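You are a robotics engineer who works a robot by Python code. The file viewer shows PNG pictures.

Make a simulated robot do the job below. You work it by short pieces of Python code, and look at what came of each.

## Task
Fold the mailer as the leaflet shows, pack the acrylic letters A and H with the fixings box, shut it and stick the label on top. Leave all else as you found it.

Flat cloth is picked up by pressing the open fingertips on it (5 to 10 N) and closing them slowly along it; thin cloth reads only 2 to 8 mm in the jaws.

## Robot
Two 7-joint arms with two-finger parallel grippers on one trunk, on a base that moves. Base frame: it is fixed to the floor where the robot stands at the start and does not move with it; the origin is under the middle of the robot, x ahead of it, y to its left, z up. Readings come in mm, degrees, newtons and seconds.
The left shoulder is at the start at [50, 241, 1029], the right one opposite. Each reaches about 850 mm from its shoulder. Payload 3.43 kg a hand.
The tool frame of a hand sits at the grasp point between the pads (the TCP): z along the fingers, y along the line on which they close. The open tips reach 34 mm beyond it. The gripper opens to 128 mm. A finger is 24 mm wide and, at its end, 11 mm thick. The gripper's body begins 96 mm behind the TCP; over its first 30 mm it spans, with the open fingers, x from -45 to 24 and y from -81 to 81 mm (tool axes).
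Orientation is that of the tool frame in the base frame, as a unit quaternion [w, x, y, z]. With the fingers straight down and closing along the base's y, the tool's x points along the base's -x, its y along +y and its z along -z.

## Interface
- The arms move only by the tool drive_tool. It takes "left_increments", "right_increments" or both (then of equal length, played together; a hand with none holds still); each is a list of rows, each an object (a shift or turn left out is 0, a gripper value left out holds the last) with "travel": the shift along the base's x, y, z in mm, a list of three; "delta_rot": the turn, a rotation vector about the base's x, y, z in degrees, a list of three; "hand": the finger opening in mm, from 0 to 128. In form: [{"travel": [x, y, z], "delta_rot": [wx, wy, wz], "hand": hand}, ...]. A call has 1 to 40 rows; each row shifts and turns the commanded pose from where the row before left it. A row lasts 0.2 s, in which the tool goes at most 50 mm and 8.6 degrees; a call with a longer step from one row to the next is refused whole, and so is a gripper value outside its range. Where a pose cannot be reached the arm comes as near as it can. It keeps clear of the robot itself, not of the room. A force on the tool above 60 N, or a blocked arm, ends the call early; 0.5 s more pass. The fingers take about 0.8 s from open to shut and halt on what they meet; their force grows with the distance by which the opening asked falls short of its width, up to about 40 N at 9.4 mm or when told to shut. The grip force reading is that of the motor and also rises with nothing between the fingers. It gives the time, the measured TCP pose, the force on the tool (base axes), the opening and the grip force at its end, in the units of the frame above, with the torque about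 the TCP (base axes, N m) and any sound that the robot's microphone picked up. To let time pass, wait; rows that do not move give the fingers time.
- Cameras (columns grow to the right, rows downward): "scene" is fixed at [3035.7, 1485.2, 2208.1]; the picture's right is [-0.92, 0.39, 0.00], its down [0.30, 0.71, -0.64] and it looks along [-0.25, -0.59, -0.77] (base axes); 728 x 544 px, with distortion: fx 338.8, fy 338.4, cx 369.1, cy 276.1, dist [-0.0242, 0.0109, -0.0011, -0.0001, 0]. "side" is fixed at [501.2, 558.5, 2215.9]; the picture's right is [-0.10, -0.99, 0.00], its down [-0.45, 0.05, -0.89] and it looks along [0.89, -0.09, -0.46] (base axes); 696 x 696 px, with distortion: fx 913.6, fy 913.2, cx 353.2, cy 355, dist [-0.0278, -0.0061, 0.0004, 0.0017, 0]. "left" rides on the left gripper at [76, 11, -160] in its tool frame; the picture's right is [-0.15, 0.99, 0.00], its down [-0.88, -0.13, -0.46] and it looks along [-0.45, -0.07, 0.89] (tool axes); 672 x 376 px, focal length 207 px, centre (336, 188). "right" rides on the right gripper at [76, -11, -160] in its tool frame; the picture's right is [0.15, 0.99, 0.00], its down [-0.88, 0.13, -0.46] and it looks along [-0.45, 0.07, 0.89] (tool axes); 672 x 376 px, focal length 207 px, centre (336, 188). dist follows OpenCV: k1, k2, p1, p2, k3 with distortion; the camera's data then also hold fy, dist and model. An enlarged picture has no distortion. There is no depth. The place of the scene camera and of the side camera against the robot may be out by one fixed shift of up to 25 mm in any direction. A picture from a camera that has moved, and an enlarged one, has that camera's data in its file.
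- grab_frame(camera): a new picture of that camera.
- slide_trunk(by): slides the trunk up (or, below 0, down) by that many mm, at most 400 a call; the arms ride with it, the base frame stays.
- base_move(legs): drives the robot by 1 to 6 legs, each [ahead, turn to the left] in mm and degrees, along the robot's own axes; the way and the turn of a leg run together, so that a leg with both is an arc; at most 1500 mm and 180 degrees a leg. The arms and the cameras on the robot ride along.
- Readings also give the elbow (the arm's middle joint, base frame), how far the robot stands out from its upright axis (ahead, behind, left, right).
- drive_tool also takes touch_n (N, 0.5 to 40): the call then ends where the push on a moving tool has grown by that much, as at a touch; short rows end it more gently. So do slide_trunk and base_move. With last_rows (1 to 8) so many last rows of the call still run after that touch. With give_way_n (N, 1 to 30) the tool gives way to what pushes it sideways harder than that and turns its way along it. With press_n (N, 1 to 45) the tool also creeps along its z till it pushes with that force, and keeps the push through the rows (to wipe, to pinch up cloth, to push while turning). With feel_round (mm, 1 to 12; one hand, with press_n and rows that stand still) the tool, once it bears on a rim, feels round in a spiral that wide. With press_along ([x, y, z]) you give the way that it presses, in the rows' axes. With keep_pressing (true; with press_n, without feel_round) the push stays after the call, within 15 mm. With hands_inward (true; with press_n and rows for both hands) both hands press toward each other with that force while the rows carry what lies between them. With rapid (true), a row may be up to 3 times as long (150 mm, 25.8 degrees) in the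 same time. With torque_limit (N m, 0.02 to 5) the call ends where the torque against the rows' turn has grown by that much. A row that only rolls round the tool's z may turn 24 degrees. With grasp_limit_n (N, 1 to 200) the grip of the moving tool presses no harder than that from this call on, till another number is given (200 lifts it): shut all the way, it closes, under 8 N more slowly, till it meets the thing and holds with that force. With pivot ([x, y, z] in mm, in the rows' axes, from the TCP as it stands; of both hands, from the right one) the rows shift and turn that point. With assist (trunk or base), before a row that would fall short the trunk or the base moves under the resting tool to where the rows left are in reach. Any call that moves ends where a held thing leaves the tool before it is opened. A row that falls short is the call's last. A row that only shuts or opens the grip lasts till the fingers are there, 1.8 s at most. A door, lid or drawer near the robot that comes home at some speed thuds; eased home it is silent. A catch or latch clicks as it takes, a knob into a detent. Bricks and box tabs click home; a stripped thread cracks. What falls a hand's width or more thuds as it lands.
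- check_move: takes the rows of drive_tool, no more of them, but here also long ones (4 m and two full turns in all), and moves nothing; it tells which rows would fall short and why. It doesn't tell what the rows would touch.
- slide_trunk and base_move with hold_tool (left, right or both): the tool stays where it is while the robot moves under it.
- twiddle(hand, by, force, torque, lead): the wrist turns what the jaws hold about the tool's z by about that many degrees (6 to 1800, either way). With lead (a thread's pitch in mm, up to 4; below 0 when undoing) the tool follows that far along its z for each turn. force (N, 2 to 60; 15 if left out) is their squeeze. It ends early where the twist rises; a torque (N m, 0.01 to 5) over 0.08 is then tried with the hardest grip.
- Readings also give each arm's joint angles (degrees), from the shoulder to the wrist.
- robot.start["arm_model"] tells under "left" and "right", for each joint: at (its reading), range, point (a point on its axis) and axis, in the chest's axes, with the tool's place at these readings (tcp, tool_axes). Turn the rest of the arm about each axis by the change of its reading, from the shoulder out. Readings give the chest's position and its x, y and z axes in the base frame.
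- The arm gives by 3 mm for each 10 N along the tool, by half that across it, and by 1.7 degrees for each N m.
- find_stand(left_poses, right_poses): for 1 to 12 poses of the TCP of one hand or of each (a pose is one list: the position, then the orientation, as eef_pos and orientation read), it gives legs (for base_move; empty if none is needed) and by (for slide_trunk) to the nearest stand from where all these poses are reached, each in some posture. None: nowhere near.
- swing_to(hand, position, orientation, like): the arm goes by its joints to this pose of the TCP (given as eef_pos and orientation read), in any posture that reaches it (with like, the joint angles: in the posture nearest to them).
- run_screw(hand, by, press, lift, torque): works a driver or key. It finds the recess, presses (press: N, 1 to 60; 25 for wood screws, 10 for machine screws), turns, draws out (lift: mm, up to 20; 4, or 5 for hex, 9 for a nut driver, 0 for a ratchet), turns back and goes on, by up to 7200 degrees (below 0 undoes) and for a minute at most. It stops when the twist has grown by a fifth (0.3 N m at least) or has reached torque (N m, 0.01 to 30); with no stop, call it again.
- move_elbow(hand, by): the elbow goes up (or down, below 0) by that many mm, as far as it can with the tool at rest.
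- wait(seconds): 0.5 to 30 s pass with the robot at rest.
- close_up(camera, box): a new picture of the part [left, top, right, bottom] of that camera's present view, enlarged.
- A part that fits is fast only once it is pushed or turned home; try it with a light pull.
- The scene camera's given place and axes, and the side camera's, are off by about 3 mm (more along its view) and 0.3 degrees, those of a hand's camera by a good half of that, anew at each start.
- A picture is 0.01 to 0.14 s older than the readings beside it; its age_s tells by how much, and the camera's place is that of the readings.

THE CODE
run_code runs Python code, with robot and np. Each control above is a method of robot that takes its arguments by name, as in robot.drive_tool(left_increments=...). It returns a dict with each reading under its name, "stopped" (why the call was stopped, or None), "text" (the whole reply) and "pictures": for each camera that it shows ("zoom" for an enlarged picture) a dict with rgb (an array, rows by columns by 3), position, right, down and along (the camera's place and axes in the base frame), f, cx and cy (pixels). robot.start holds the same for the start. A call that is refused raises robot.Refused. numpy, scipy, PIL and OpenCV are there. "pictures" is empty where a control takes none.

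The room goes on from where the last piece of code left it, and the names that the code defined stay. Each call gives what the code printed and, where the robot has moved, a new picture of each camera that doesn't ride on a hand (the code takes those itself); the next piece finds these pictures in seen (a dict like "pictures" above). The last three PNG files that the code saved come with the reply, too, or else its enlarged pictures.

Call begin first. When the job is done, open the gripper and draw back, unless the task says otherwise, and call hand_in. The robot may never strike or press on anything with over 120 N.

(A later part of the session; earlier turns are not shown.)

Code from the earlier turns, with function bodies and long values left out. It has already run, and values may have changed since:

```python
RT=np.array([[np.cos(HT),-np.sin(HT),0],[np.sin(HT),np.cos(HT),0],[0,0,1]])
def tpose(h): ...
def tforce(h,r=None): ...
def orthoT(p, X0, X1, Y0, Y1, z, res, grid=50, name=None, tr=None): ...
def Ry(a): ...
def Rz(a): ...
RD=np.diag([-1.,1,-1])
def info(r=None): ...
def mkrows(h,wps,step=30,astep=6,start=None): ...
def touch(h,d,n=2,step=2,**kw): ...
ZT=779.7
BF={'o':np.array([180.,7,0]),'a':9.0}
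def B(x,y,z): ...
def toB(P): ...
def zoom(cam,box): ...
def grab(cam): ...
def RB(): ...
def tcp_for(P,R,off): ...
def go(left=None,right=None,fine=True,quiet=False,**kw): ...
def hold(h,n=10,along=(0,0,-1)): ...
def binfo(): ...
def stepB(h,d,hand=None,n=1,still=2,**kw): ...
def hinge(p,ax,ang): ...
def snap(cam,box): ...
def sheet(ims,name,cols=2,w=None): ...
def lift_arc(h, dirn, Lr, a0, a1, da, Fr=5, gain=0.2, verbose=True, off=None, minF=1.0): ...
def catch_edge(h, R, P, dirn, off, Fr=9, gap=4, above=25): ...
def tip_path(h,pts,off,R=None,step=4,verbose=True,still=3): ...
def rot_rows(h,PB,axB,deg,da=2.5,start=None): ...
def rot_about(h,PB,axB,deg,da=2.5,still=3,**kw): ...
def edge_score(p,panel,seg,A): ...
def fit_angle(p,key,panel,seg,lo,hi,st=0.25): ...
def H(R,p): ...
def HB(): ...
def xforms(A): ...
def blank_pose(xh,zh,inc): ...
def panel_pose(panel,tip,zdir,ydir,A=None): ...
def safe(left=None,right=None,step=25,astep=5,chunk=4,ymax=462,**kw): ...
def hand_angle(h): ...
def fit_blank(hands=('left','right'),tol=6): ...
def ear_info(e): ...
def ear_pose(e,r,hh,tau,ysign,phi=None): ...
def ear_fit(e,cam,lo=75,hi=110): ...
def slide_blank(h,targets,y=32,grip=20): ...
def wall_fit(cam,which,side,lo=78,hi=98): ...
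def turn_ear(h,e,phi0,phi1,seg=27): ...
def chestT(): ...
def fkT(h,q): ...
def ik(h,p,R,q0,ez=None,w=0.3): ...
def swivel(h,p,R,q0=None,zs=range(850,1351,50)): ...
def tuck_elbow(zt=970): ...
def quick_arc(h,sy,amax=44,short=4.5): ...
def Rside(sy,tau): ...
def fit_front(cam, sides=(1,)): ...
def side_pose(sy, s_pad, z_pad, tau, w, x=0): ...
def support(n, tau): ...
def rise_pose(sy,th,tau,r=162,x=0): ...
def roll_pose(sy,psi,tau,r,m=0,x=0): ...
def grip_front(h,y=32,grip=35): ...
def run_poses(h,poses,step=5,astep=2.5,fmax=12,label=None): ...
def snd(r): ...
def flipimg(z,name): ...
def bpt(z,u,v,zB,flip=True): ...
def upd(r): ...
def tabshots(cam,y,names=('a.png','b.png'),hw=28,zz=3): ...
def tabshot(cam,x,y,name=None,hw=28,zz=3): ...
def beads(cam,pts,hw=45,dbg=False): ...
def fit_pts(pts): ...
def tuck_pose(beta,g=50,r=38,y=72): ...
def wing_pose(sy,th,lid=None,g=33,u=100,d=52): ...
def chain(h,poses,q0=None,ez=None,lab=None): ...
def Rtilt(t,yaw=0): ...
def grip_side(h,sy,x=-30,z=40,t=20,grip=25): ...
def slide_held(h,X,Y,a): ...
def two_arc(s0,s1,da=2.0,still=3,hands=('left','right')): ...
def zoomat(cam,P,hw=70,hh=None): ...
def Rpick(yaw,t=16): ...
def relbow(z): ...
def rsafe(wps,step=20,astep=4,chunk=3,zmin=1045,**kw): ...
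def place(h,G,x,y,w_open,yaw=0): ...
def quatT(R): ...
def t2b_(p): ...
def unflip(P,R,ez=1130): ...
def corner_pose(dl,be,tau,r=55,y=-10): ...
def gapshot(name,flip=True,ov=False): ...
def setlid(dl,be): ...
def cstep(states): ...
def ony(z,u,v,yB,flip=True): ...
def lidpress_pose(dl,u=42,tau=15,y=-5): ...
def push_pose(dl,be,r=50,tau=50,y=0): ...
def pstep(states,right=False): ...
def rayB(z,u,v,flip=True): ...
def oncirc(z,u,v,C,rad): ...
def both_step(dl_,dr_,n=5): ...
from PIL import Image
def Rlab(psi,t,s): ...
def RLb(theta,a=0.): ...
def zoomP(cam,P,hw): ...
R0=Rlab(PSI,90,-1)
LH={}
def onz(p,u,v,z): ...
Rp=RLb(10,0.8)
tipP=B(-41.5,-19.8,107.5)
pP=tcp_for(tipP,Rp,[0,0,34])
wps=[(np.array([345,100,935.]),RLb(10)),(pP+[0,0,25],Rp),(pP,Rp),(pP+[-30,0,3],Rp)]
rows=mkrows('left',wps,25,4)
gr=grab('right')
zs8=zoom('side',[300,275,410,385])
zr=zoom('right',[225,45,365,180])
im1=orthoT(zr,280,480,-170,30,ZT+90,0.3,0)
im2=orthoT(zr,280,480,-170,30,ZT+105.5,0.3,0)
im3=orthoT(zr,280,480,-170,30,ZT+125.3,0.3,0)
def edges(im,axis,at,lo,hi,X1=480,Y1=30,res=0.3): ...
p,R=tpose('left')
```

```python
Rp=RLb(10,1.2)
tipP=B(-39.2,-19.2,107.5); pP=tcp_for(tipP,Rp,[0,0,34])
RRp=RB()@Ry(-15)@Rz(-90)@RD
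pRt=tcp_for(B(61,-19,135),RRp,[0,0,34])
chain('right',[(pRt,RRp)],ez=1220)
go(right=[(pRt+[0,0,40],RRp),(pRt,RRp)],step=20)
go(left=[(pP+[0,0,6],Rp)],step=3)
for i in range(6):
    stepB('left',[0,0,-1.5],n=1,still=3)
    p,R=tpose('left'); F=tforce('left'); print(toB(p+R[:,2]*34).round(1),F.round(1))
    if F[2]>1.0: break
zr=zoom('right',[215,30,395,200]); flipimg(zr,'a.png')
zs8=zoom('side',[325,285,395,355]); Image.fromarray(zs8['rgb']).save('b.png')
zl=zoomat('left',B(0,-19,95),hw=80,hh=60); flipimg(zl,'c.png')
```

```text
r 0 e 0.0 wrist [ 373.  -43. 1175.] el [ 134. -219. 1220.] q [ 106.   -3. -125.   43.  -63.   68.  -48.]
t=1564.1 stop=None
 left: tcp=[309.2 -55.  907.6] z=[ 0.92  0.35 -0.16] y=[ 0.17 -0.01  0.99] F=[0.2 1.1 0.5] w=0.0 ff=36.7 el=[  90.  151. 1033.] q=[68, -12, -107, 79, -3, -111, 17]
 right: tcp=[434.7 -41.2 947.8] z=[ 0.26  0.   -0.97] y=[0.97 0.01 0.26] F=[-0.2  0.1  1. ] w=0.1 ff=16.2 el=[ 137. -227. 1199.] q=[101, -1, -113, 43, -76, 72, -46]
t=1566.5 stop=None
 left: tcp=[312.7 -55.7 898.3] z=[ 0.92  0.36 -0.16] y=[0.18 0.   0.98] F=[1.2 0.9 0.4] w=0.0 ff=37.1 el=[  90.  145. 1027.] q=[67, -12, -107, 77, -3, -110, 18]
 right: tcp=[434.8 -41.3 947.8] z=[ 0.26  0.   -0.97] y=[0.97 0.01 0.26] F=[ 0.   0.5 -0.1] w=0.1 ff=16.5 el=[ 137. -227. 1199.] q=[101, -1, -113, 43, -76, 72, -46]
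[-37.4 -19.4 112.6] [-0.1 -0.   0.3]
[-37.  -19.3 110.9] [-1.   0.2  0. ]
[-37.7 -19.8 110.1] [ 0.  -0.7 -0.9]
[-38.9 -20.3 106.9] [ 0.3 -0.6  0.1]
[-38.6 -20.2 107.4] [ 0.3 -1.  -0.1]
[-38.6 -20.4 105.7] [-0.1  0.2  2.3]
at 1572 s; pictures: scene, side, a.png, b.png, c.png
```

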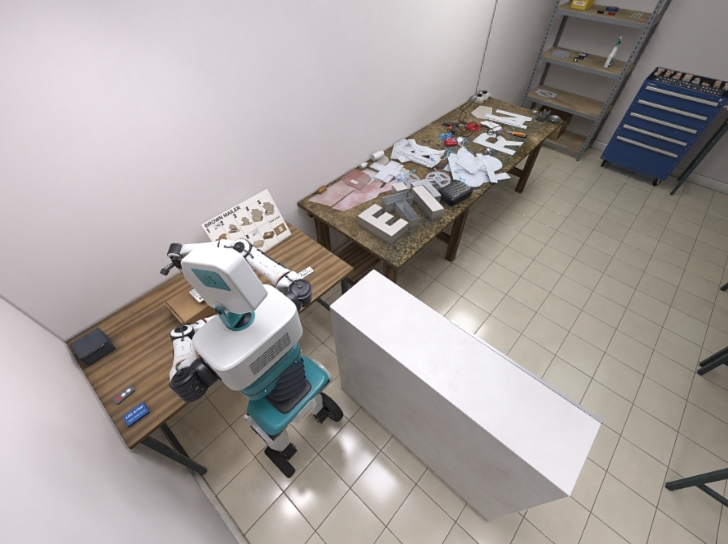

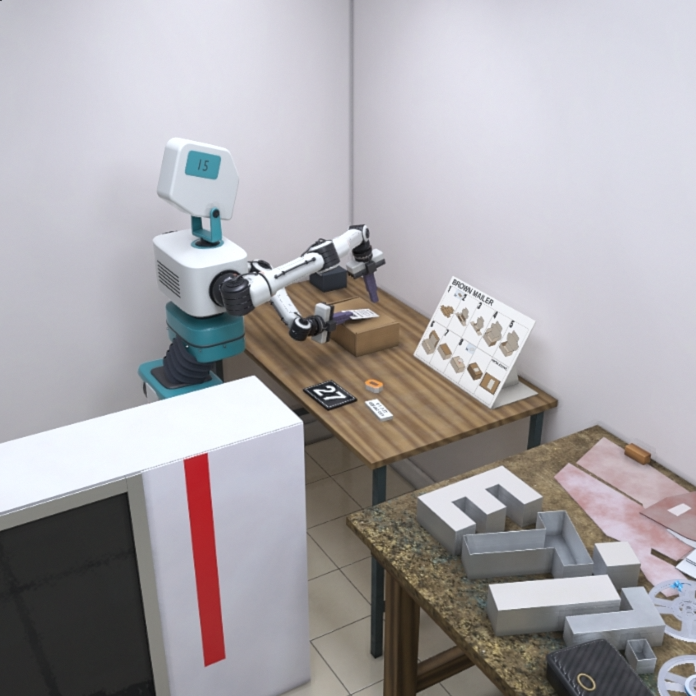

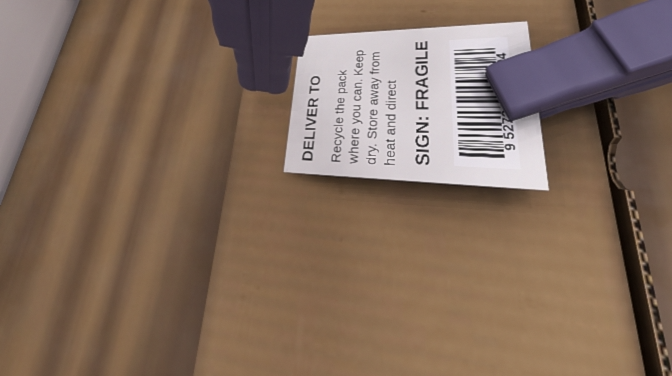

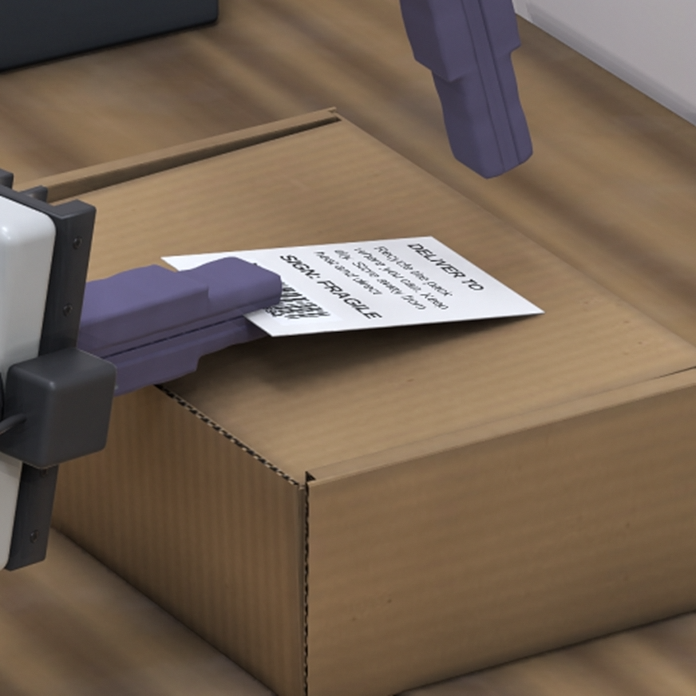

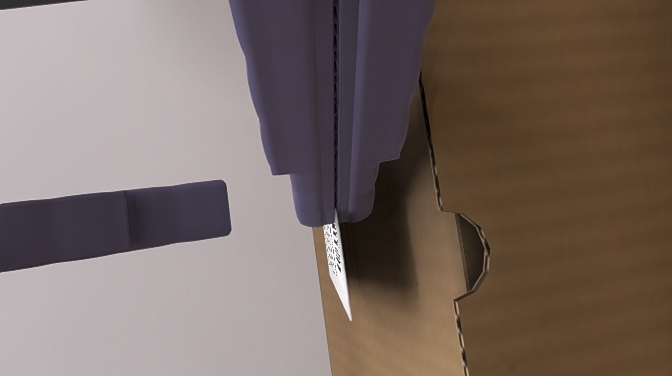

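```python
im1=orthoT(zr,280,480,-170,30,ZT+90,0.3,0)
im3=orthoT(zr,280,480,-170,30,ZT+108.5,0.3,0)
print('hinge edge',[edges(im1,'X',y,455,478) for y in (20,0,-20)])
print('label far',[edges(im1,'X',y,430,450) for y in (-10,-25,-40)],'far l',edges(im1,'Y',434,-10,5))
print('label near',[edges(im3,'X',y,315,335) for y in (-10,-75)],'near l/r',edges(im3,'Y',332,-10,5),edges(im3,'Y',332,-90,-75))
orthoT(zr,280,480,-170,30,ZT+90,0.3,20,'a.png');
go(right=[(tcp_for(B(60,-19,104),RRp,[0,0,34]),RRp)],step=8)
r=touch('right',[0,0,-16],n=2,step=1)
binfo()
zs8=zoom('side',[325,285,395,355]); Image.fromarray(zs8['rgb']).save('b.png')
zr=zoom('right',[215,90,395,220]); flipimg(zr,'c.png')
```

```text
hinge edge [np.float64(468.3), np.float64(468.6), np.float64(468.6)]
label far [np.float64(439.5), np.float64(439.8), np.float64(431.1)] far l -2.7
label near [np.float64(327.0), np.float64(327.3)] near l/r -3.3 -79.2
t=1575.5 stop=None
 left: tcp=[312.2 -56.5 890.8] z=[ 0.92  0.36 -0.16] y=[0.17 0.   0.99] F=[-0.   0.1  2. ] w=0.0 ff=37.7 el=[  88.  146. 1023.] q=[66, -12, -108, 76, -4, -110, 18]
 right: tcp=[432.8 -41.2 917.5] z=[ 0.26  0.01 -0.97] y=[0.97 0.   0.26] F=[-0.  -0.5  0.4] w=0.1 ff=16.2 el=[ 143. -229. 1185.] q=[98, 0, -113, 44, -77, 69, -45]
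   >> stopped in row 12 (right hand) : the force on the tool changed by as much as was asked; the commanded pose now lies on the row's line, as far along as the tool got
t=1578.4 stop=stopped in row 12 (right hand): the force on the tool changed by as much as was asked; the commanded pose now lies on the row's line, as far along as the tool got
 left: tcp=[312.2 -56.4 890.9] z=[ 0.92  0.36 -0.15] y=[0.16 0.   0.99] F=[ 0.8 -0.5  1.3] w=0.0 ff=37.5 el=[  90.  144. 1022.] q=[66, -12, -108, 76, -4, -110, 19]
 right: tcp=[432.4 -41.  907.5] z=[ 0.26  0.01 -0.97] y=[0.97 0.   0.26] F=[-0.2  0.3  0.4] w=0.1 ff=15.6 el=[ 142. -229. 1182.] q=[98, 0, -114, 44, -78, 69, -45]
  B left tcp [-70.1 -32.3 111.2] tip [-38.7 -20.3 106. ] F [ 0.8 -0.5  1.3] w 0.0
  B right tcp [ 50.2 -17.9 127.8] tip [ 58.9 -17.7  94.9] F [-0.2  0.3  0.4] w 0.1
at 1578 s; pictures: scene, side, a.png, b.png, c.png
```

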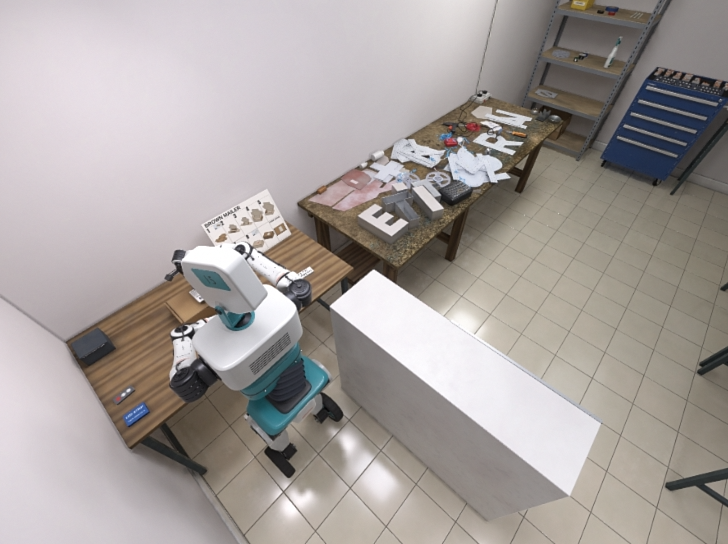

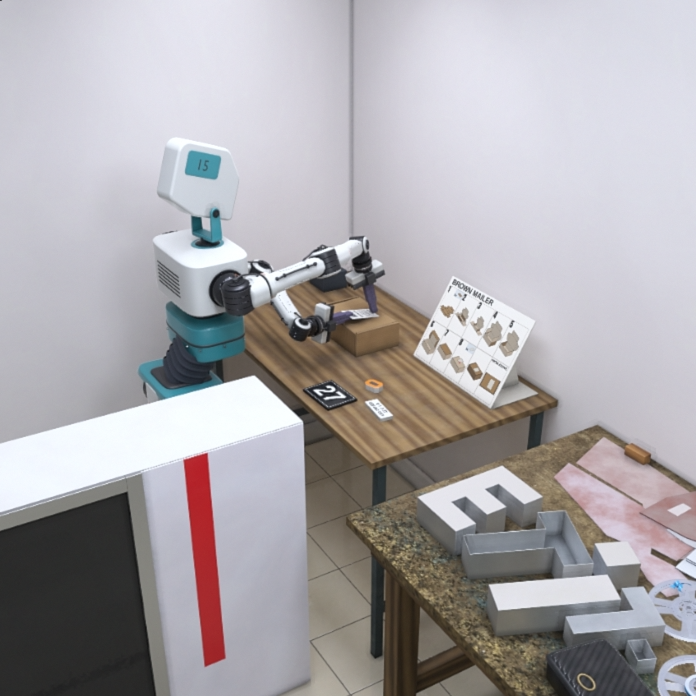

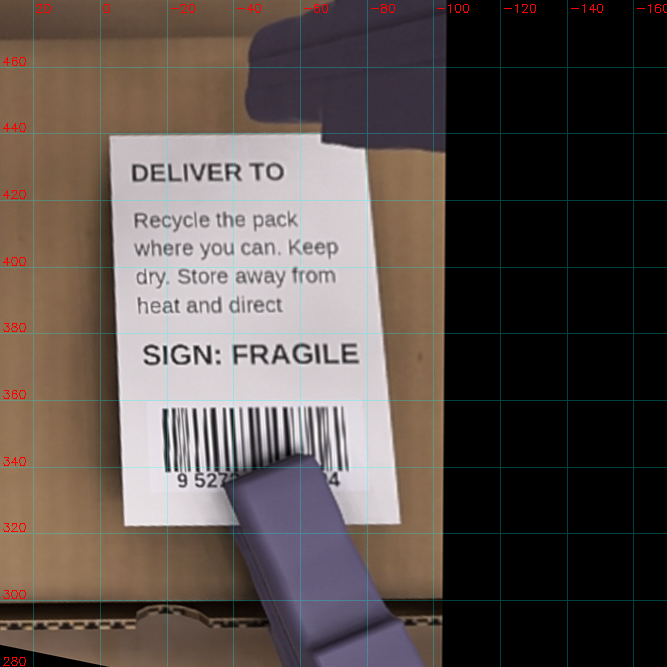

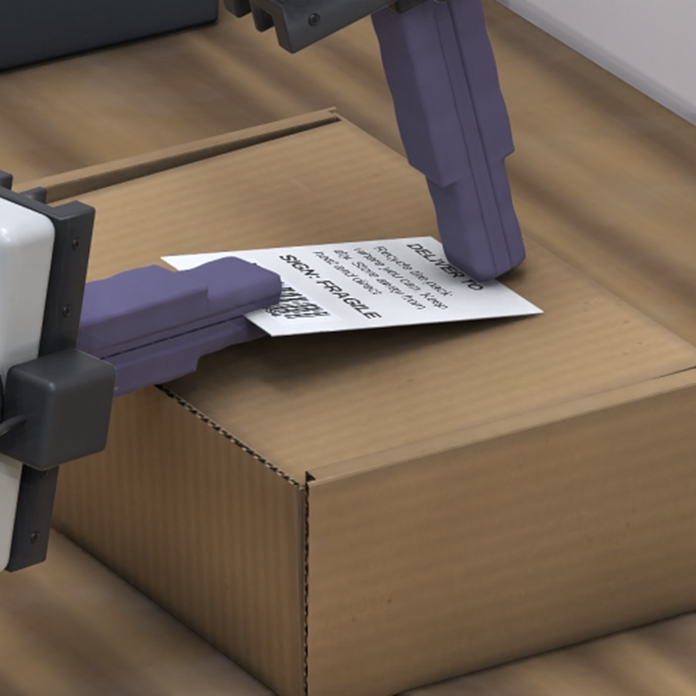

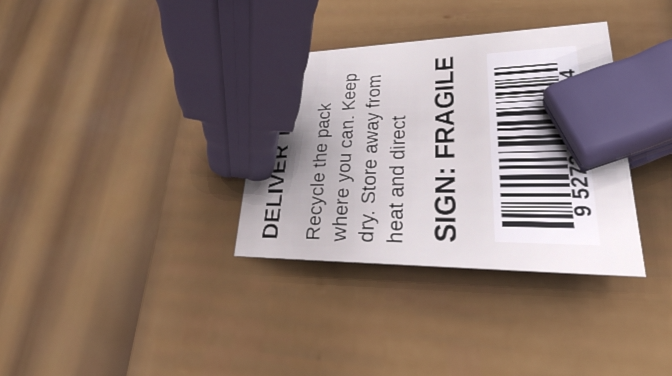

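```python
hold('right',4)
binfo()
stepB('left',[0,0,1.5],hand=6,n=2,still=5)
binfo()
zs8=zoom('side',[325,285,395,355]); Image.fromarray(zs8['rgb']).save('a.png')
for i in range(3):
    stepB('left',[-3,0,0],n=2); binfo()
zs8=zoom('side',[325,285,395,355]); Image.fromarray(zs8['rgb']).save('b.png')
zr=zoom('right',[215,90,395,220]); flipimg(zr,'c.png')
```

```text
t=1579.5 stop=None
 left: tcp=[312.2 -56.4 891.1] z=[ 0.92  0.36 -0.16] y=[0.17 0.   0.99] F=[-0.1 -0.4  0.1] w=0.0 ff=36.7 el=[  90.  144. 1022.] q=[66, -12, -108, 76, -4, -110, 18]
 right: tcp=[432.3 -40.9 907.1] z=[ 0.26  0.01 -0.97] y=[0.97 0.   0.26] F=[ 0.2 -0.3  4.6] w=0.1 ff=16.0 el=[ 143. -232. 1181.] q=[98, 0, -114, 44, -78, 68, -45]
  B left tcp [-70.1 -32.3 111.4] tip [-38.7 -20.3 106.1] F [-0.1 -0.4  0.1] w 0.0
  B right tcp [ 50.1 -17.9 127.4] tip [ 58.9 -17.7  94.5] F [ 0.2 -0.3  4.6] w 0.1
  B left tcp [-71.2 -30.9 113.9] tip [-39.8 -18.9 108.6] F [-1.1 -0.  -1. ] w 5.8
  B right tcp [ 50.1 -17.8 127.3] tip [ 58.8 -17.6  94.4] F [-0.6 -0.4  3.4] w 0.1
  B left tcp [-74.  -31.1 113. ] tip [-42.6 -19.1 107.7] F [ 0.5 -0.2 -0.2] w 5.8
  B right tcp [ 50.1 -17.7 127.3] tip [ 58.9 -17.5  94.4] F [-0.8 -0.3  3.4] w 0.1
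  B left tcp [-76.7 -31.  112. ] tip [-45.3 -19.1 106.7] F [-1.2 -0.5 -0.4] w 5.8
  B right tcp [ 49.9 -17.7 127.5] tip [ 58.6 -17.5  94.6] F [-0.5 -0.3  4.2] w 0.1
  B left tcp [-78.3 -29.6 112.8] tip [-46.9 -17.7 107.5] F [-0.1 -0.5 -0.2] w 5.8
  B right tcp [ 49.9 -17.7 127.5] tip [ 58.6 -17.5  94.6] F [ 0.1 -0.7  3.9] w 0.1
at 1584 s; pictures: scene, side, a.png, b.png, c.png
```

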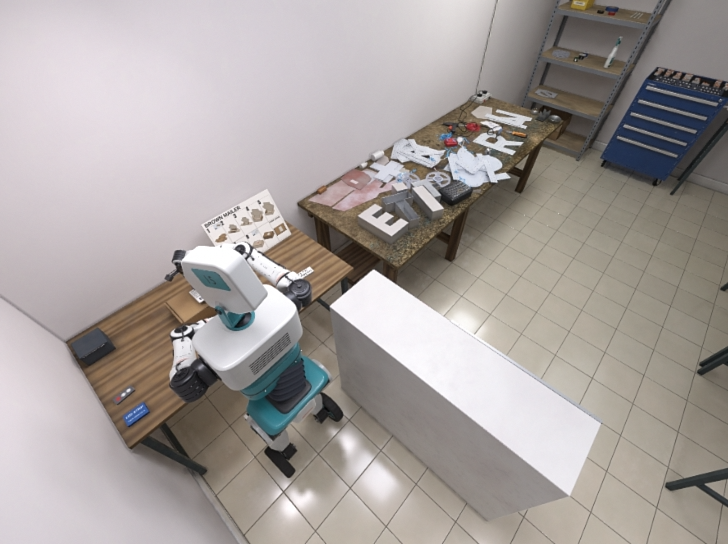

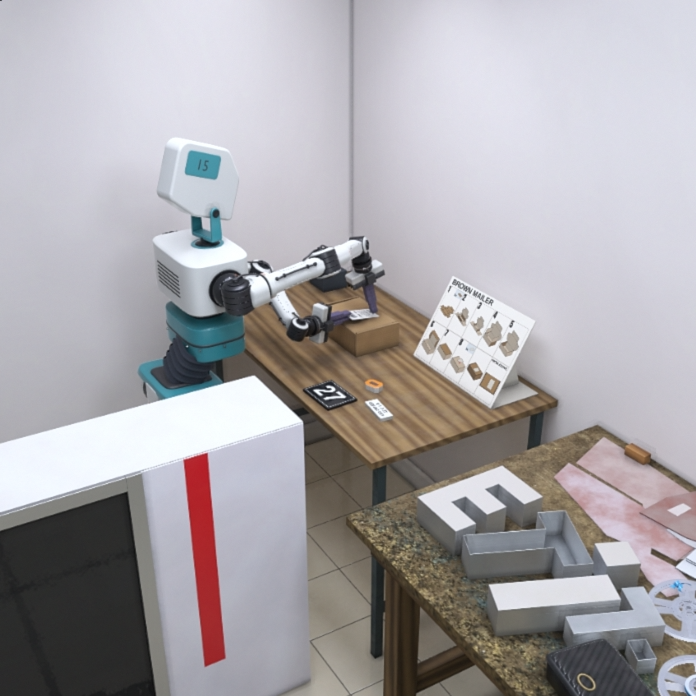

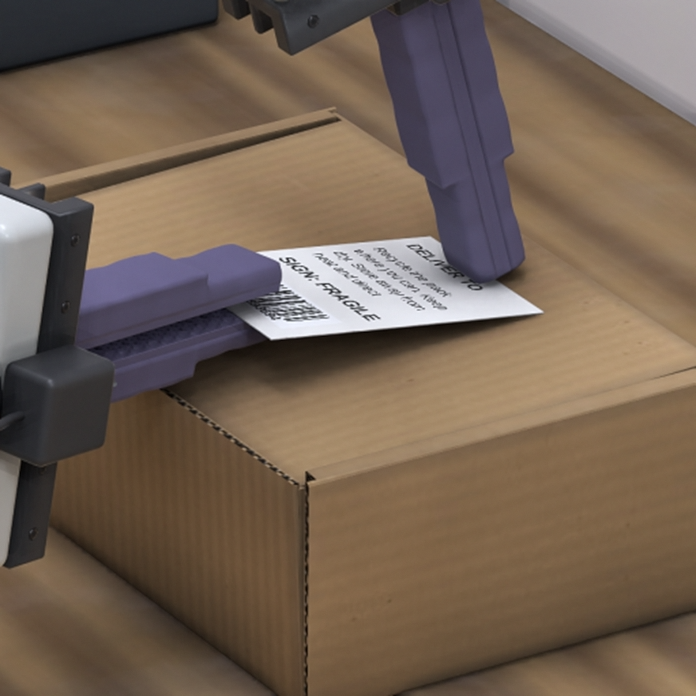

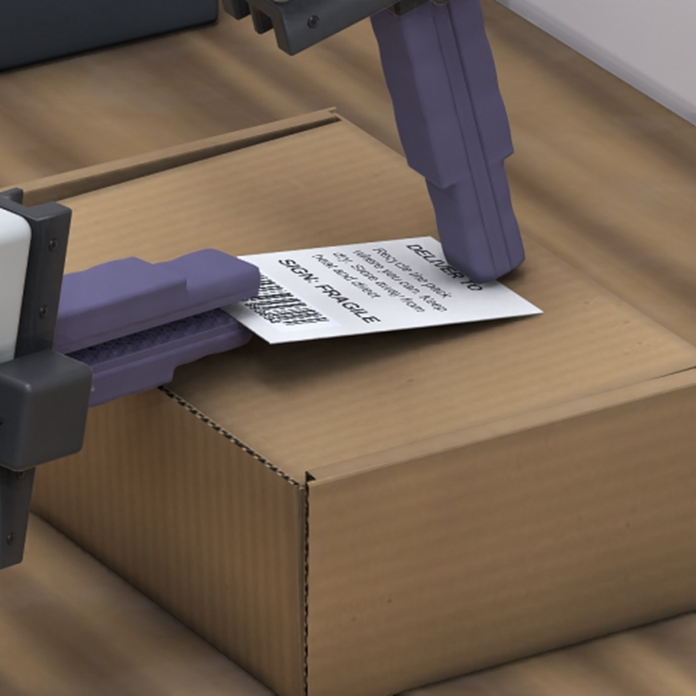

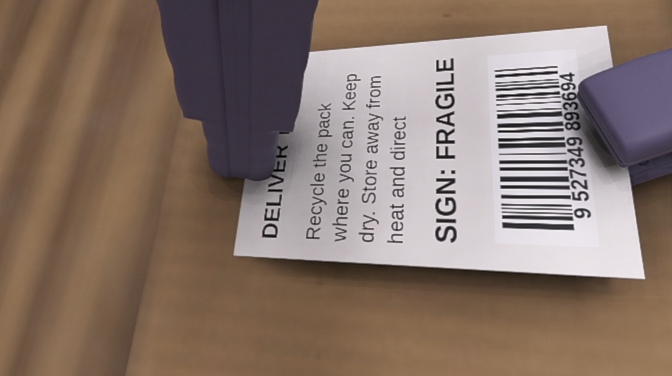

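```python
for i in range(5):
    stepB('left',[-3.5,0,0.3],n=2); binfo()
zs8=zoom('side',[325,285,395,355]); Image.fromarray(zs8['rgb']).save('b.png')
zr=zoom('right',[215,90,395,220]); flipimg(zr,'c.png')
```

```text
B left tcp [-83.1 -31.8 111.3] tip [-51.7 -19.8 106. ] F [-0.2 -0.4 -1. ] w 5.8
  B right tcp [ 49.9 -17.7 127.4] tip [ 58.7 -17.5  94.6] F [-0.1  0.4  3.6] w 0.1
  B left tcp [-86.  -29.9 113.3] tip [-54.6 -18.  108. ] F [1.  0.7 0.5] w 5.8
  B right tcp [ 49.9 -17.7 127.4] tip [ 58.6 -17.5  94.5] F [ 0.5 -0.1  3.6] w 0.1
  B left tcp [-91.1 -30.8 113.3] tip [-59.7 -18.8 108. ] F [-0.3  0.1  0.2] w 5.8
  B right tcp [ 50.3 -18.4 125.2] tip [ 59.1 -18.1  92.3] F [-0.8  1.8  2.1] w 0.1
  B left tcp [-92.9 -30.7 113.5] tip [-61.5 -18.7 108.3] F [0.4 0.  0.1] w 5.8
  B right tcp [ 50.3 -18.4 125. ] tip [ 59.1 -18.1  92.1] F [-1.6  2.1  3.5] w 0.1
  B left tcp [-96.6 -31.2 112. ] tip [-65.2 -19.3 106.8] F [-0.2 -0.5  0.6] w 5.8
  B right tcp [ 50.3 -18.4 125. ] tip [ 59.1 -18.1  92.1] F [-1.2  1.   3. ] w 0.1
at 1589 s; pictures: scene, side, b.png, c.png
```

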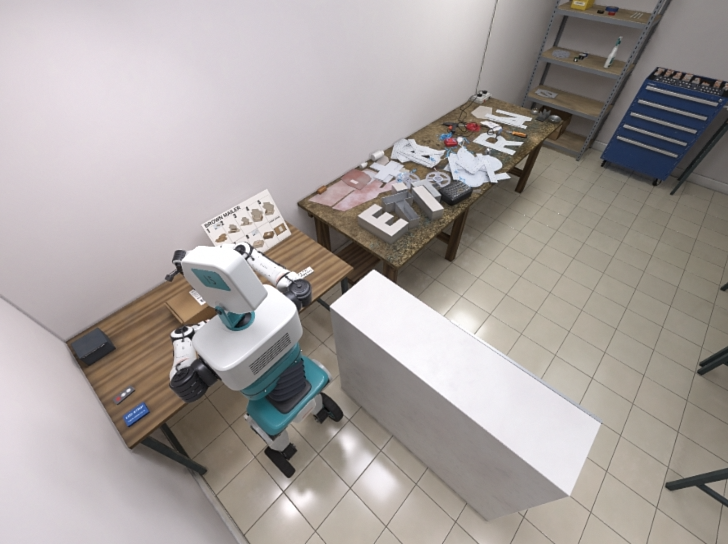

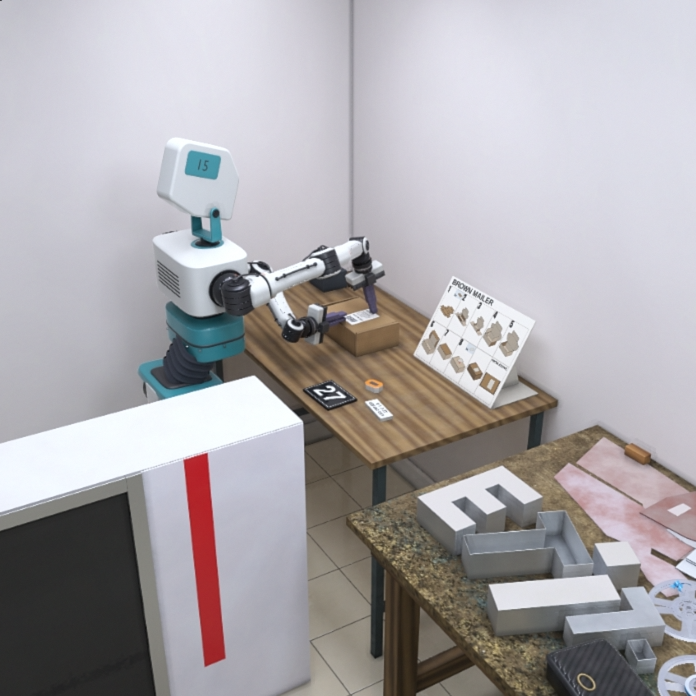

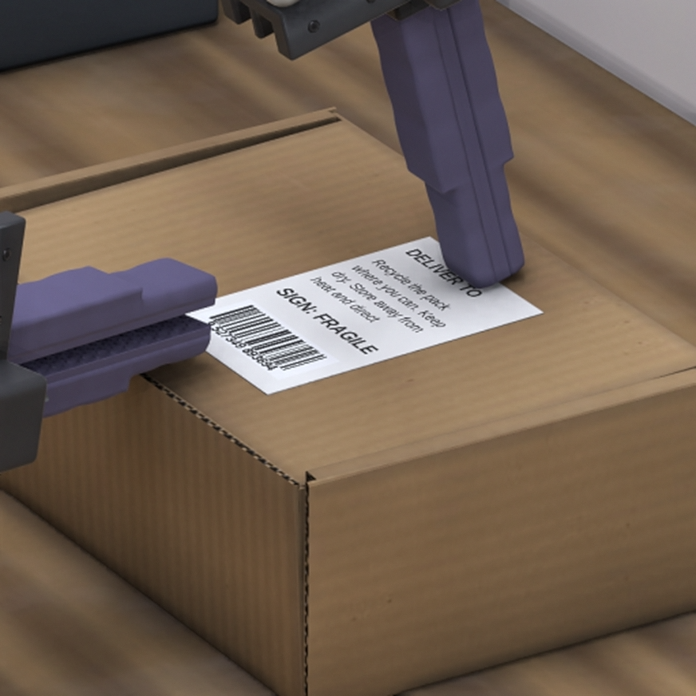

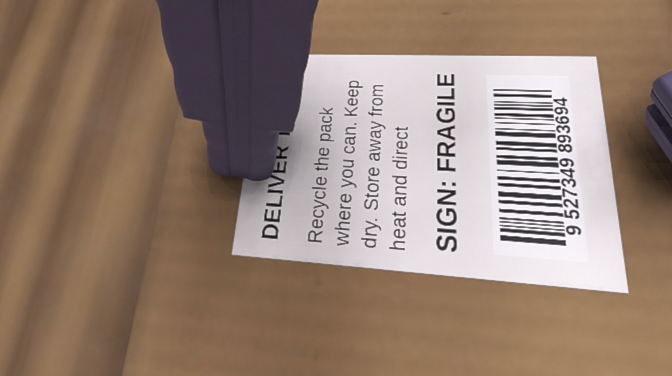

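```python
p,R=tpose('left')
safe(left=[(p+[0,0,35],R),(np.array([290,60,960.]),RLb(25,-10)),(np.array([290,170,970.]),RLb(35,-15))],step=20,astep=3); info()
def press_at(x,y,N,R=None,zs=100,dwell=1.0):
    R=RRp if R is None else R
    off=10.6
    go(right=[(tcp_for(B(x+off,y,zs),R,[0,0,34]),R)],step=10,quiet=True,fine=False)
    rows=[{'travel':[0,0,-1.0]} for i in range(22)]
    r=robot.drive_tool(right_increments=rows,touch_n=2.5); upd(r)
    p,Rr=tpose('right'); z0=toB(p+Rr[:,2]*34)[2]
    r=upd(robot.drive_tool(right_increments=[{'travel':[0,0,0]}]*int(5+dwell*5),press_n=N,press_along=[0,0,-1]))
    p,Rr=tpose('right'); print('press',x,y,'touch z',round(z0,1),'->',toB(p+Rr[:,2]*34).round(1),tforce('right').round(1),r['stopped'])
    stepB('right',[0,0,zs+2-toB(p+Rr[:,2]*34)[2]],n=2)
r=upd(robot.drive_tool(right_increments=[{'travel':[0,0,0]}]*10,press_n=8,press_along=[0,0,-1])); binfo()
stepB('right',[0,0,10],n=2)
press_at(0,-19,7)
zs8=zoom('side',[308,278,408,378]); Image.fromarray(zs8['rgb']).save('b.png')
flipimg(grab('right'),'c.png')
```

```text
t=1594.3 stop=None
 left: tcp=[290.8 169.3 972.7] z=[ 0.83  0.13 -0.54] y=[ 0.56 -0.15  0.82] F=[0.5 0.6 1. ] w=5.8 ff=0.1 el=[  22.  429. 1060.] q=[66, 44, -75, 130, 18, -94, -22]
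 right: tcp=[432.5 -41.6 904.7] z=[ 0.26  0.01 -0.97] y=[0.97 0.   0.26] F=[-0.9  0.5  3.2] w=0.1 ff=15.5 el=[ 142. -232. 1178.] q=[98, 0, -114, 44, -78, 68, -45]
  B left tcp [-89.7 193.5 193. ] tip [-61.4 197.8 174.7] F [ 0.3 -0.  -0.2] w 5.8
  B right tcp [ 50.3 -18.4 124.7] tip [ 59.1 -18.1  91.9] F [-1.2 -0.9  7.3] w 0.1
   >> stopped in row 14 (right hand) : the force on the tool changed by as much as was asked; the commanded pose now lies on the row's line, as far along as the tool got
press 0 -19 touch z 90.9 -> [  9.2 -17.4  90.4] [-2.2  0.2  7.1] None
at 1606 s; pictures: scene, side, b.png, c.png
```

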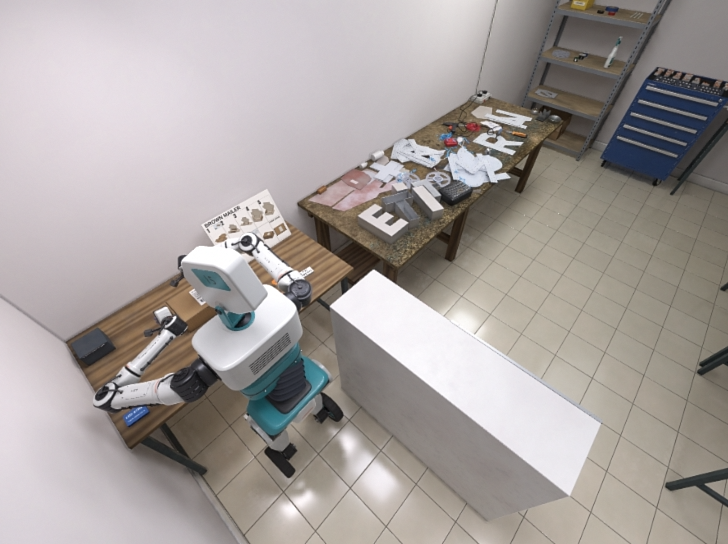

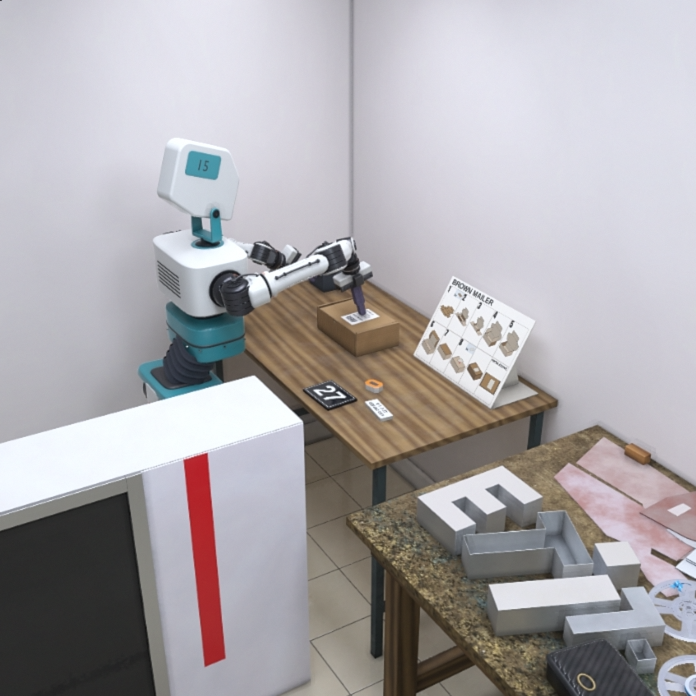

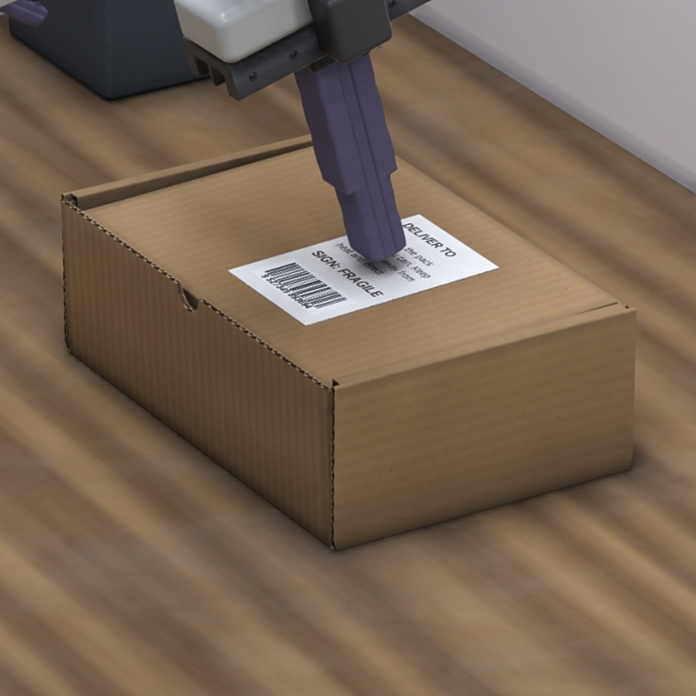

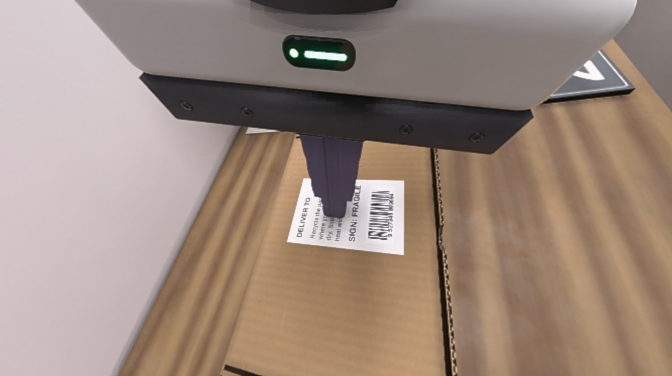

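```python
for (x,y) in [(46,-44),(46,4),(15,4),(15,-44),(-15,-44),(-15,4),(-46,4),(-46,-20),(-46,-44)]:
    press_at(x,y,8,dwell=0.8)
press_at(0,-20,10,dwell=2)
stepB('right',[0,0,40],n=3)
zs8=zoom('side',[308,278,408,378]); Image.fromarray(zs8['rgb']).save('b.png')
flipimg(grab('right'),'c.png')
```

```text
>> stopped in row 11 (right hand) : the force on the tool changed by as much as was asked; the commanded pose now lies on the row's line, as far along as the tool got
press 46 -44 touch z 93.0 -> [ 54.8 -44.4  91.3] [-0.6 -0.1  7.7] None
   >> stopped in row 10 (right hand) : the force on the tool changed by as much as was asked; the commanded pose now lies on the row's line, as far along as the tool got
press 46 4 touch z 93.5 -> [56.3  3.3 91.8] [-1.3 -1.1  8.2] None
   >> stopped in row 11 (right hand) : the force on the tool changed by as much as was asked; the commanded pose now lies on the row's line, as far along as the tool got
press 15 4 touch z 90.9 -> [25.7  3.5 91.6] [-0.9 -1.5  8.9] None
   >> stopped in row 12 (right hand) : the force on the tool changed by as much as was asked; the commanded pose now lies on the row's line, as far along as the tool got
press 15 -44 touch z 91.2 -> [ 24.7 -44.2  90.9] [-0.7 -0.8  8.5] None
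   >> stopped in row 13 (right hand) : the force on the tool changed by as much as was asked; the commanded pose now lies on the row's line, as far along as the tool got
press -15 -44 touch z 90.0 -> [ -5.7 -43.7  88.9] [-0.4 -0.9  8.7] None
   >> stopped in row 13 (right hand) : the force on the tool changed by as much as was asked; the commanded pose now lies on the row's line, as far along as the tool got
press -15 4 touch z 91.0 -> [-4.6  4.2 90.3] [-0.9 -0.5  8.9] None
   >> stopped in row 14 (right hand) : the force on the tool changed by as much as was asked; the commanded pose now lies on the row's line, as far along as the tool got
press -46 4 touch z 88.2 -> [-33.9   4.3  88.8] [-0.3 -1.8  9.2] None
   >> stopped in row 13 (right hand) : the force on the tool changed by as much as was asked; the commanded pose now lies on the row's line, as far along as the tool got
press -46 -20 touch z 90.0 -> [-35.7 -19.4  88.7] [ 0.1 -1.5  7.4] None
   >> stopped in row 15 (right hand) : the force on the tool changed by as much as was asked; the commanded pose now lies on the row's line, as far along as the tool got
press -46 -44 touch z 89.2 -> [-35.3 -45.1  89. ] [-1.1 -0.7  7.2] None
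   >> stopped in row 13 (right hand) : the force on the tool changed by as much as was asked; the commanded pose now lies on the row's line, as far along as the tool got
press 0 -20 touch z 89.8 -> [ 10.1 -19.5  90.7] [-0.6 -1.4  9.5] None
at 1686 s; pictures: scene, side, b.png, c.png
```

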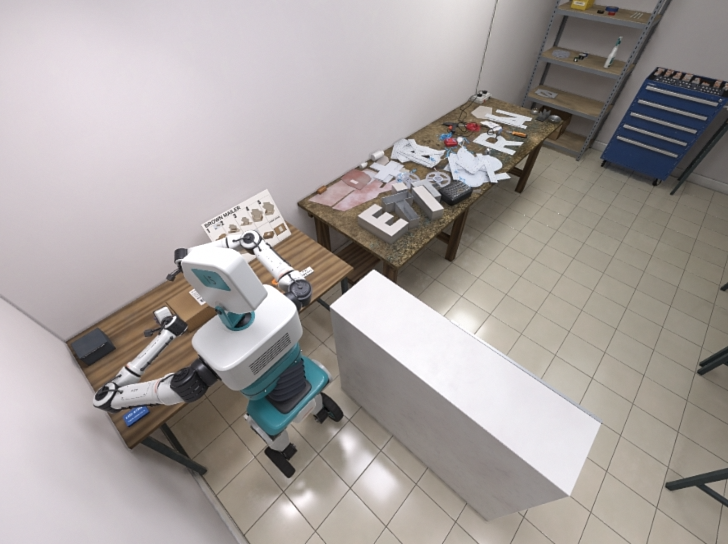

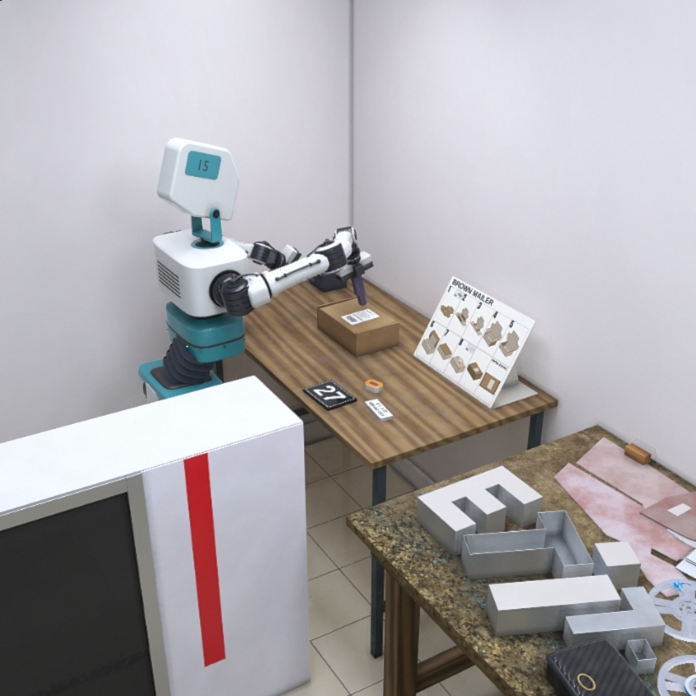

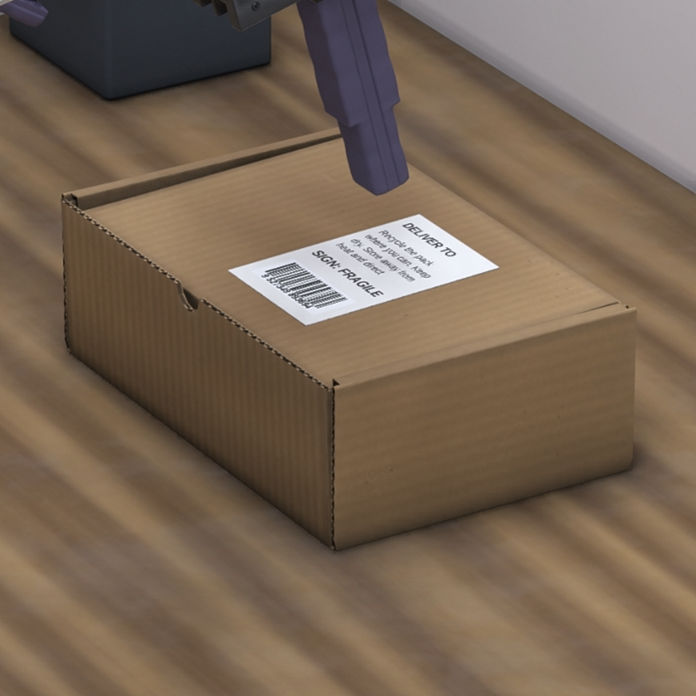

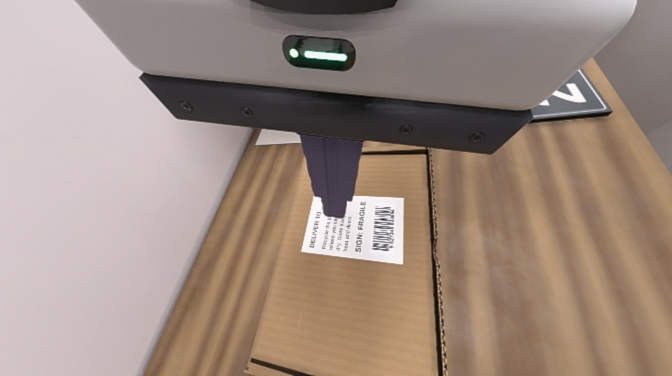

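```python
za=zoom('side',[335,295,385,335]); Image.fromarray(za['rgb']).save('a.png')
go(right=[(tcp_for(B(0,-19,100),RRp,[0,0,34]),RRp)],step=10,quiet=True,fine=False)
r=upd(robot.drive_tool(right_increments=[{'travel':[0,0,-1.0]} for i in range(20)],touch_n=2.5))
d=RT@RB()@np.array([2.,0,0])
r=upd(robot.drive_tool(right_increments=[{'travel':[0,0,0]}]*3+[{'travel':[float(x) for x in d]}]*8,press_n=4,press_along=[0,0,-1])); binfo()
stepB('right',[0,0,50],n=4)
zb=zoom('side',[335,295,385,335]); Image.fromarray(zb['rgb']).save('b.png')
go(right=[(tcp_for(B(5,-45,215),RRp,[0,0,34]),RRp)],step=20)
gr=grab('right'); zr=zoom('right',[205,0,395,215]); 
im=orthoT(zr,275,490,-175,125,ZT+88,0.42,0,'c.png')
```

```text
>> stopped in row 12 (right hand) : the force on the tool changed by as much as was asked; the commanded pose now lies on the row's line, as far along as the tool got
  B left tcp [-89.6 193.4 193.1] tip [-61.3 197.7 174.8] F [ 1.  -0.4  0.6] w 5.8
  B right tcp [  6.4 -18.8 123.3] tip [ 15.3 -18.8  90.5] F [-2.7 -0.8  5. ] w 0.1
t=1697.8 stop=None
 left: tcp=[291.2 169.1 972.3] z=[ 0.83  0.13 -0.54] y=[ 0.56 -0.15  0.82] F=[-0.7 -0.   0.2] w=5.8 ff=0.0 el=[  22.  429. 1060.] q=[66, 44, -75, 130, 18, -94, -22]
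 right: tcp=[ 378.2  -67.6 1028.4] z=[ 0.26  0.   -0.97] y=[0.97 0.01 0.26] F=[-0.8 -0.2 -0.9] w=0.1 ff=15.9 el=[ 123. -298. 1252.] q=[111, 12, -104, 66, -80, 81, -36]
at 1698 s; pictures: scene, side, a.png, b.png, c.png
```

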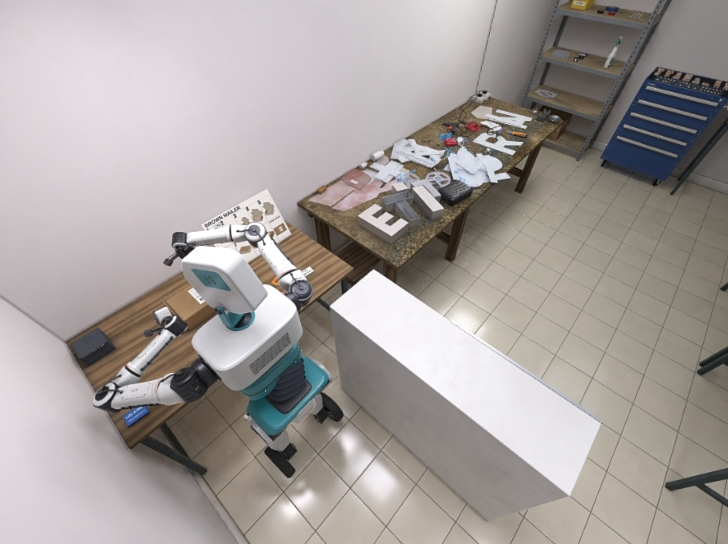

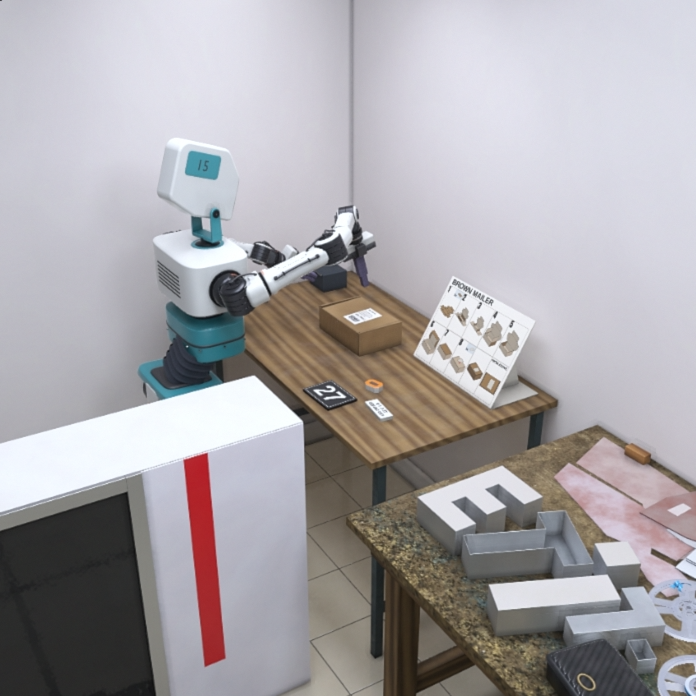

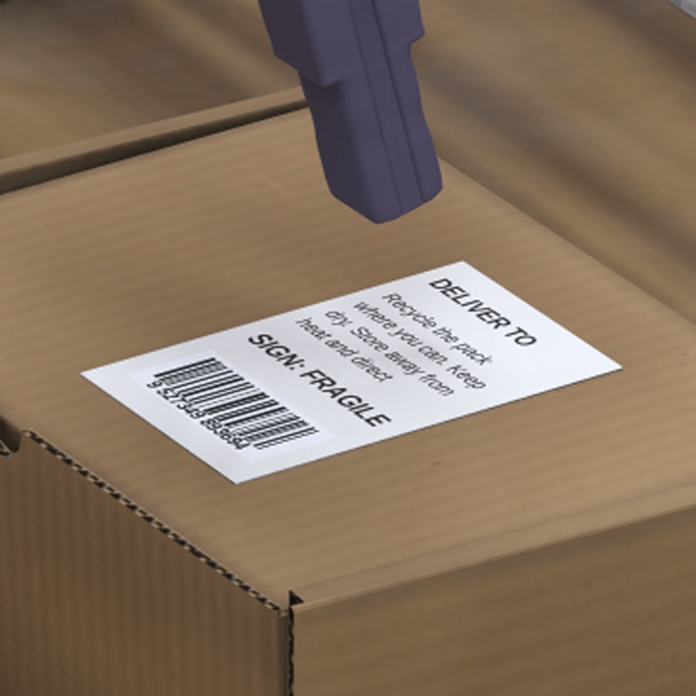

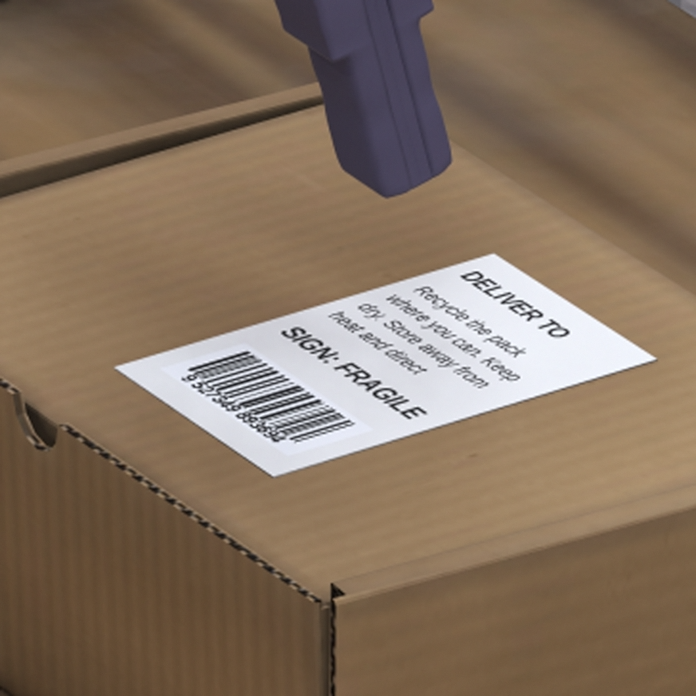

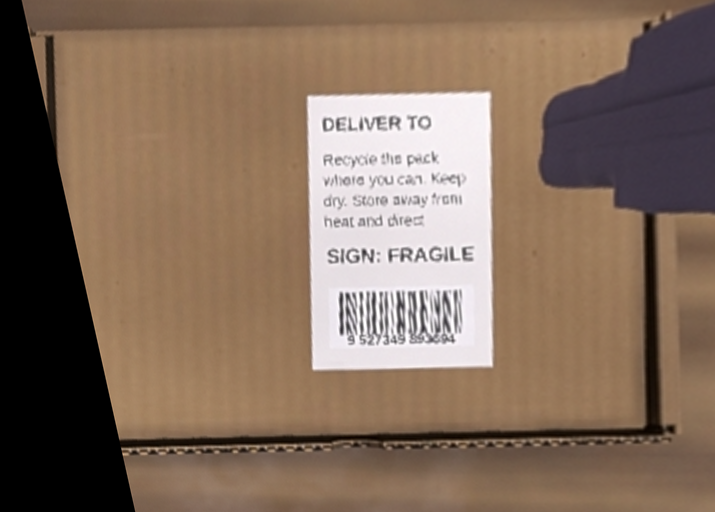

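```python
tuck_elbow(1200)
pL,RL=tpose('left'); pR,RR=tpose('right')
safe(left=[(pL+[-20,10,70],RL,70)],step=15,ymax=455)
rsafe([(pR+[-70,-110,60],RR,70)])
upd(robot.wait(seconds=15)); info()
z=zoom('side',[308,275,413,380]); Image.fromarray(z['rgb']).save('a.png')
z=zoom('side',[235,240,565,470]); Image.fromarray(z['rgb']).save('b.png')
z=zoom('scene',[50,290,250,440]); Image.fromarray(z['rgb']).save('c.png')
```

```text
elbow [  22.  429. 1060.] -> [  46.  420. 1197.]
t=1720.1 stop=None
 left: tcp=[ 271.7  179.7 1041.4] z=[ 0.83  0.13 -0.54] y=[ 0.55 -0.15  0.82] F=[-0.3  0.5  0.1] w=70.4 ff=0.1 el=[  20.  437. 1226.] q=[112, 46, -108, 135, 42, -85, -2]
 right: tcp=[ 306.6 -177.  1088.1] z=[ 0.25  0.   -0.97] y=[0.97 0.01 0.25] F=[ 0.3  0.4 -0.8] w=70.6 ff=0.2 el=[  70. -417. 1281.] q=[121, 35, -103, 92, -77, 87, -34]
at 1720 s; pictures: scene, side, a.png, b.png, c.png
```

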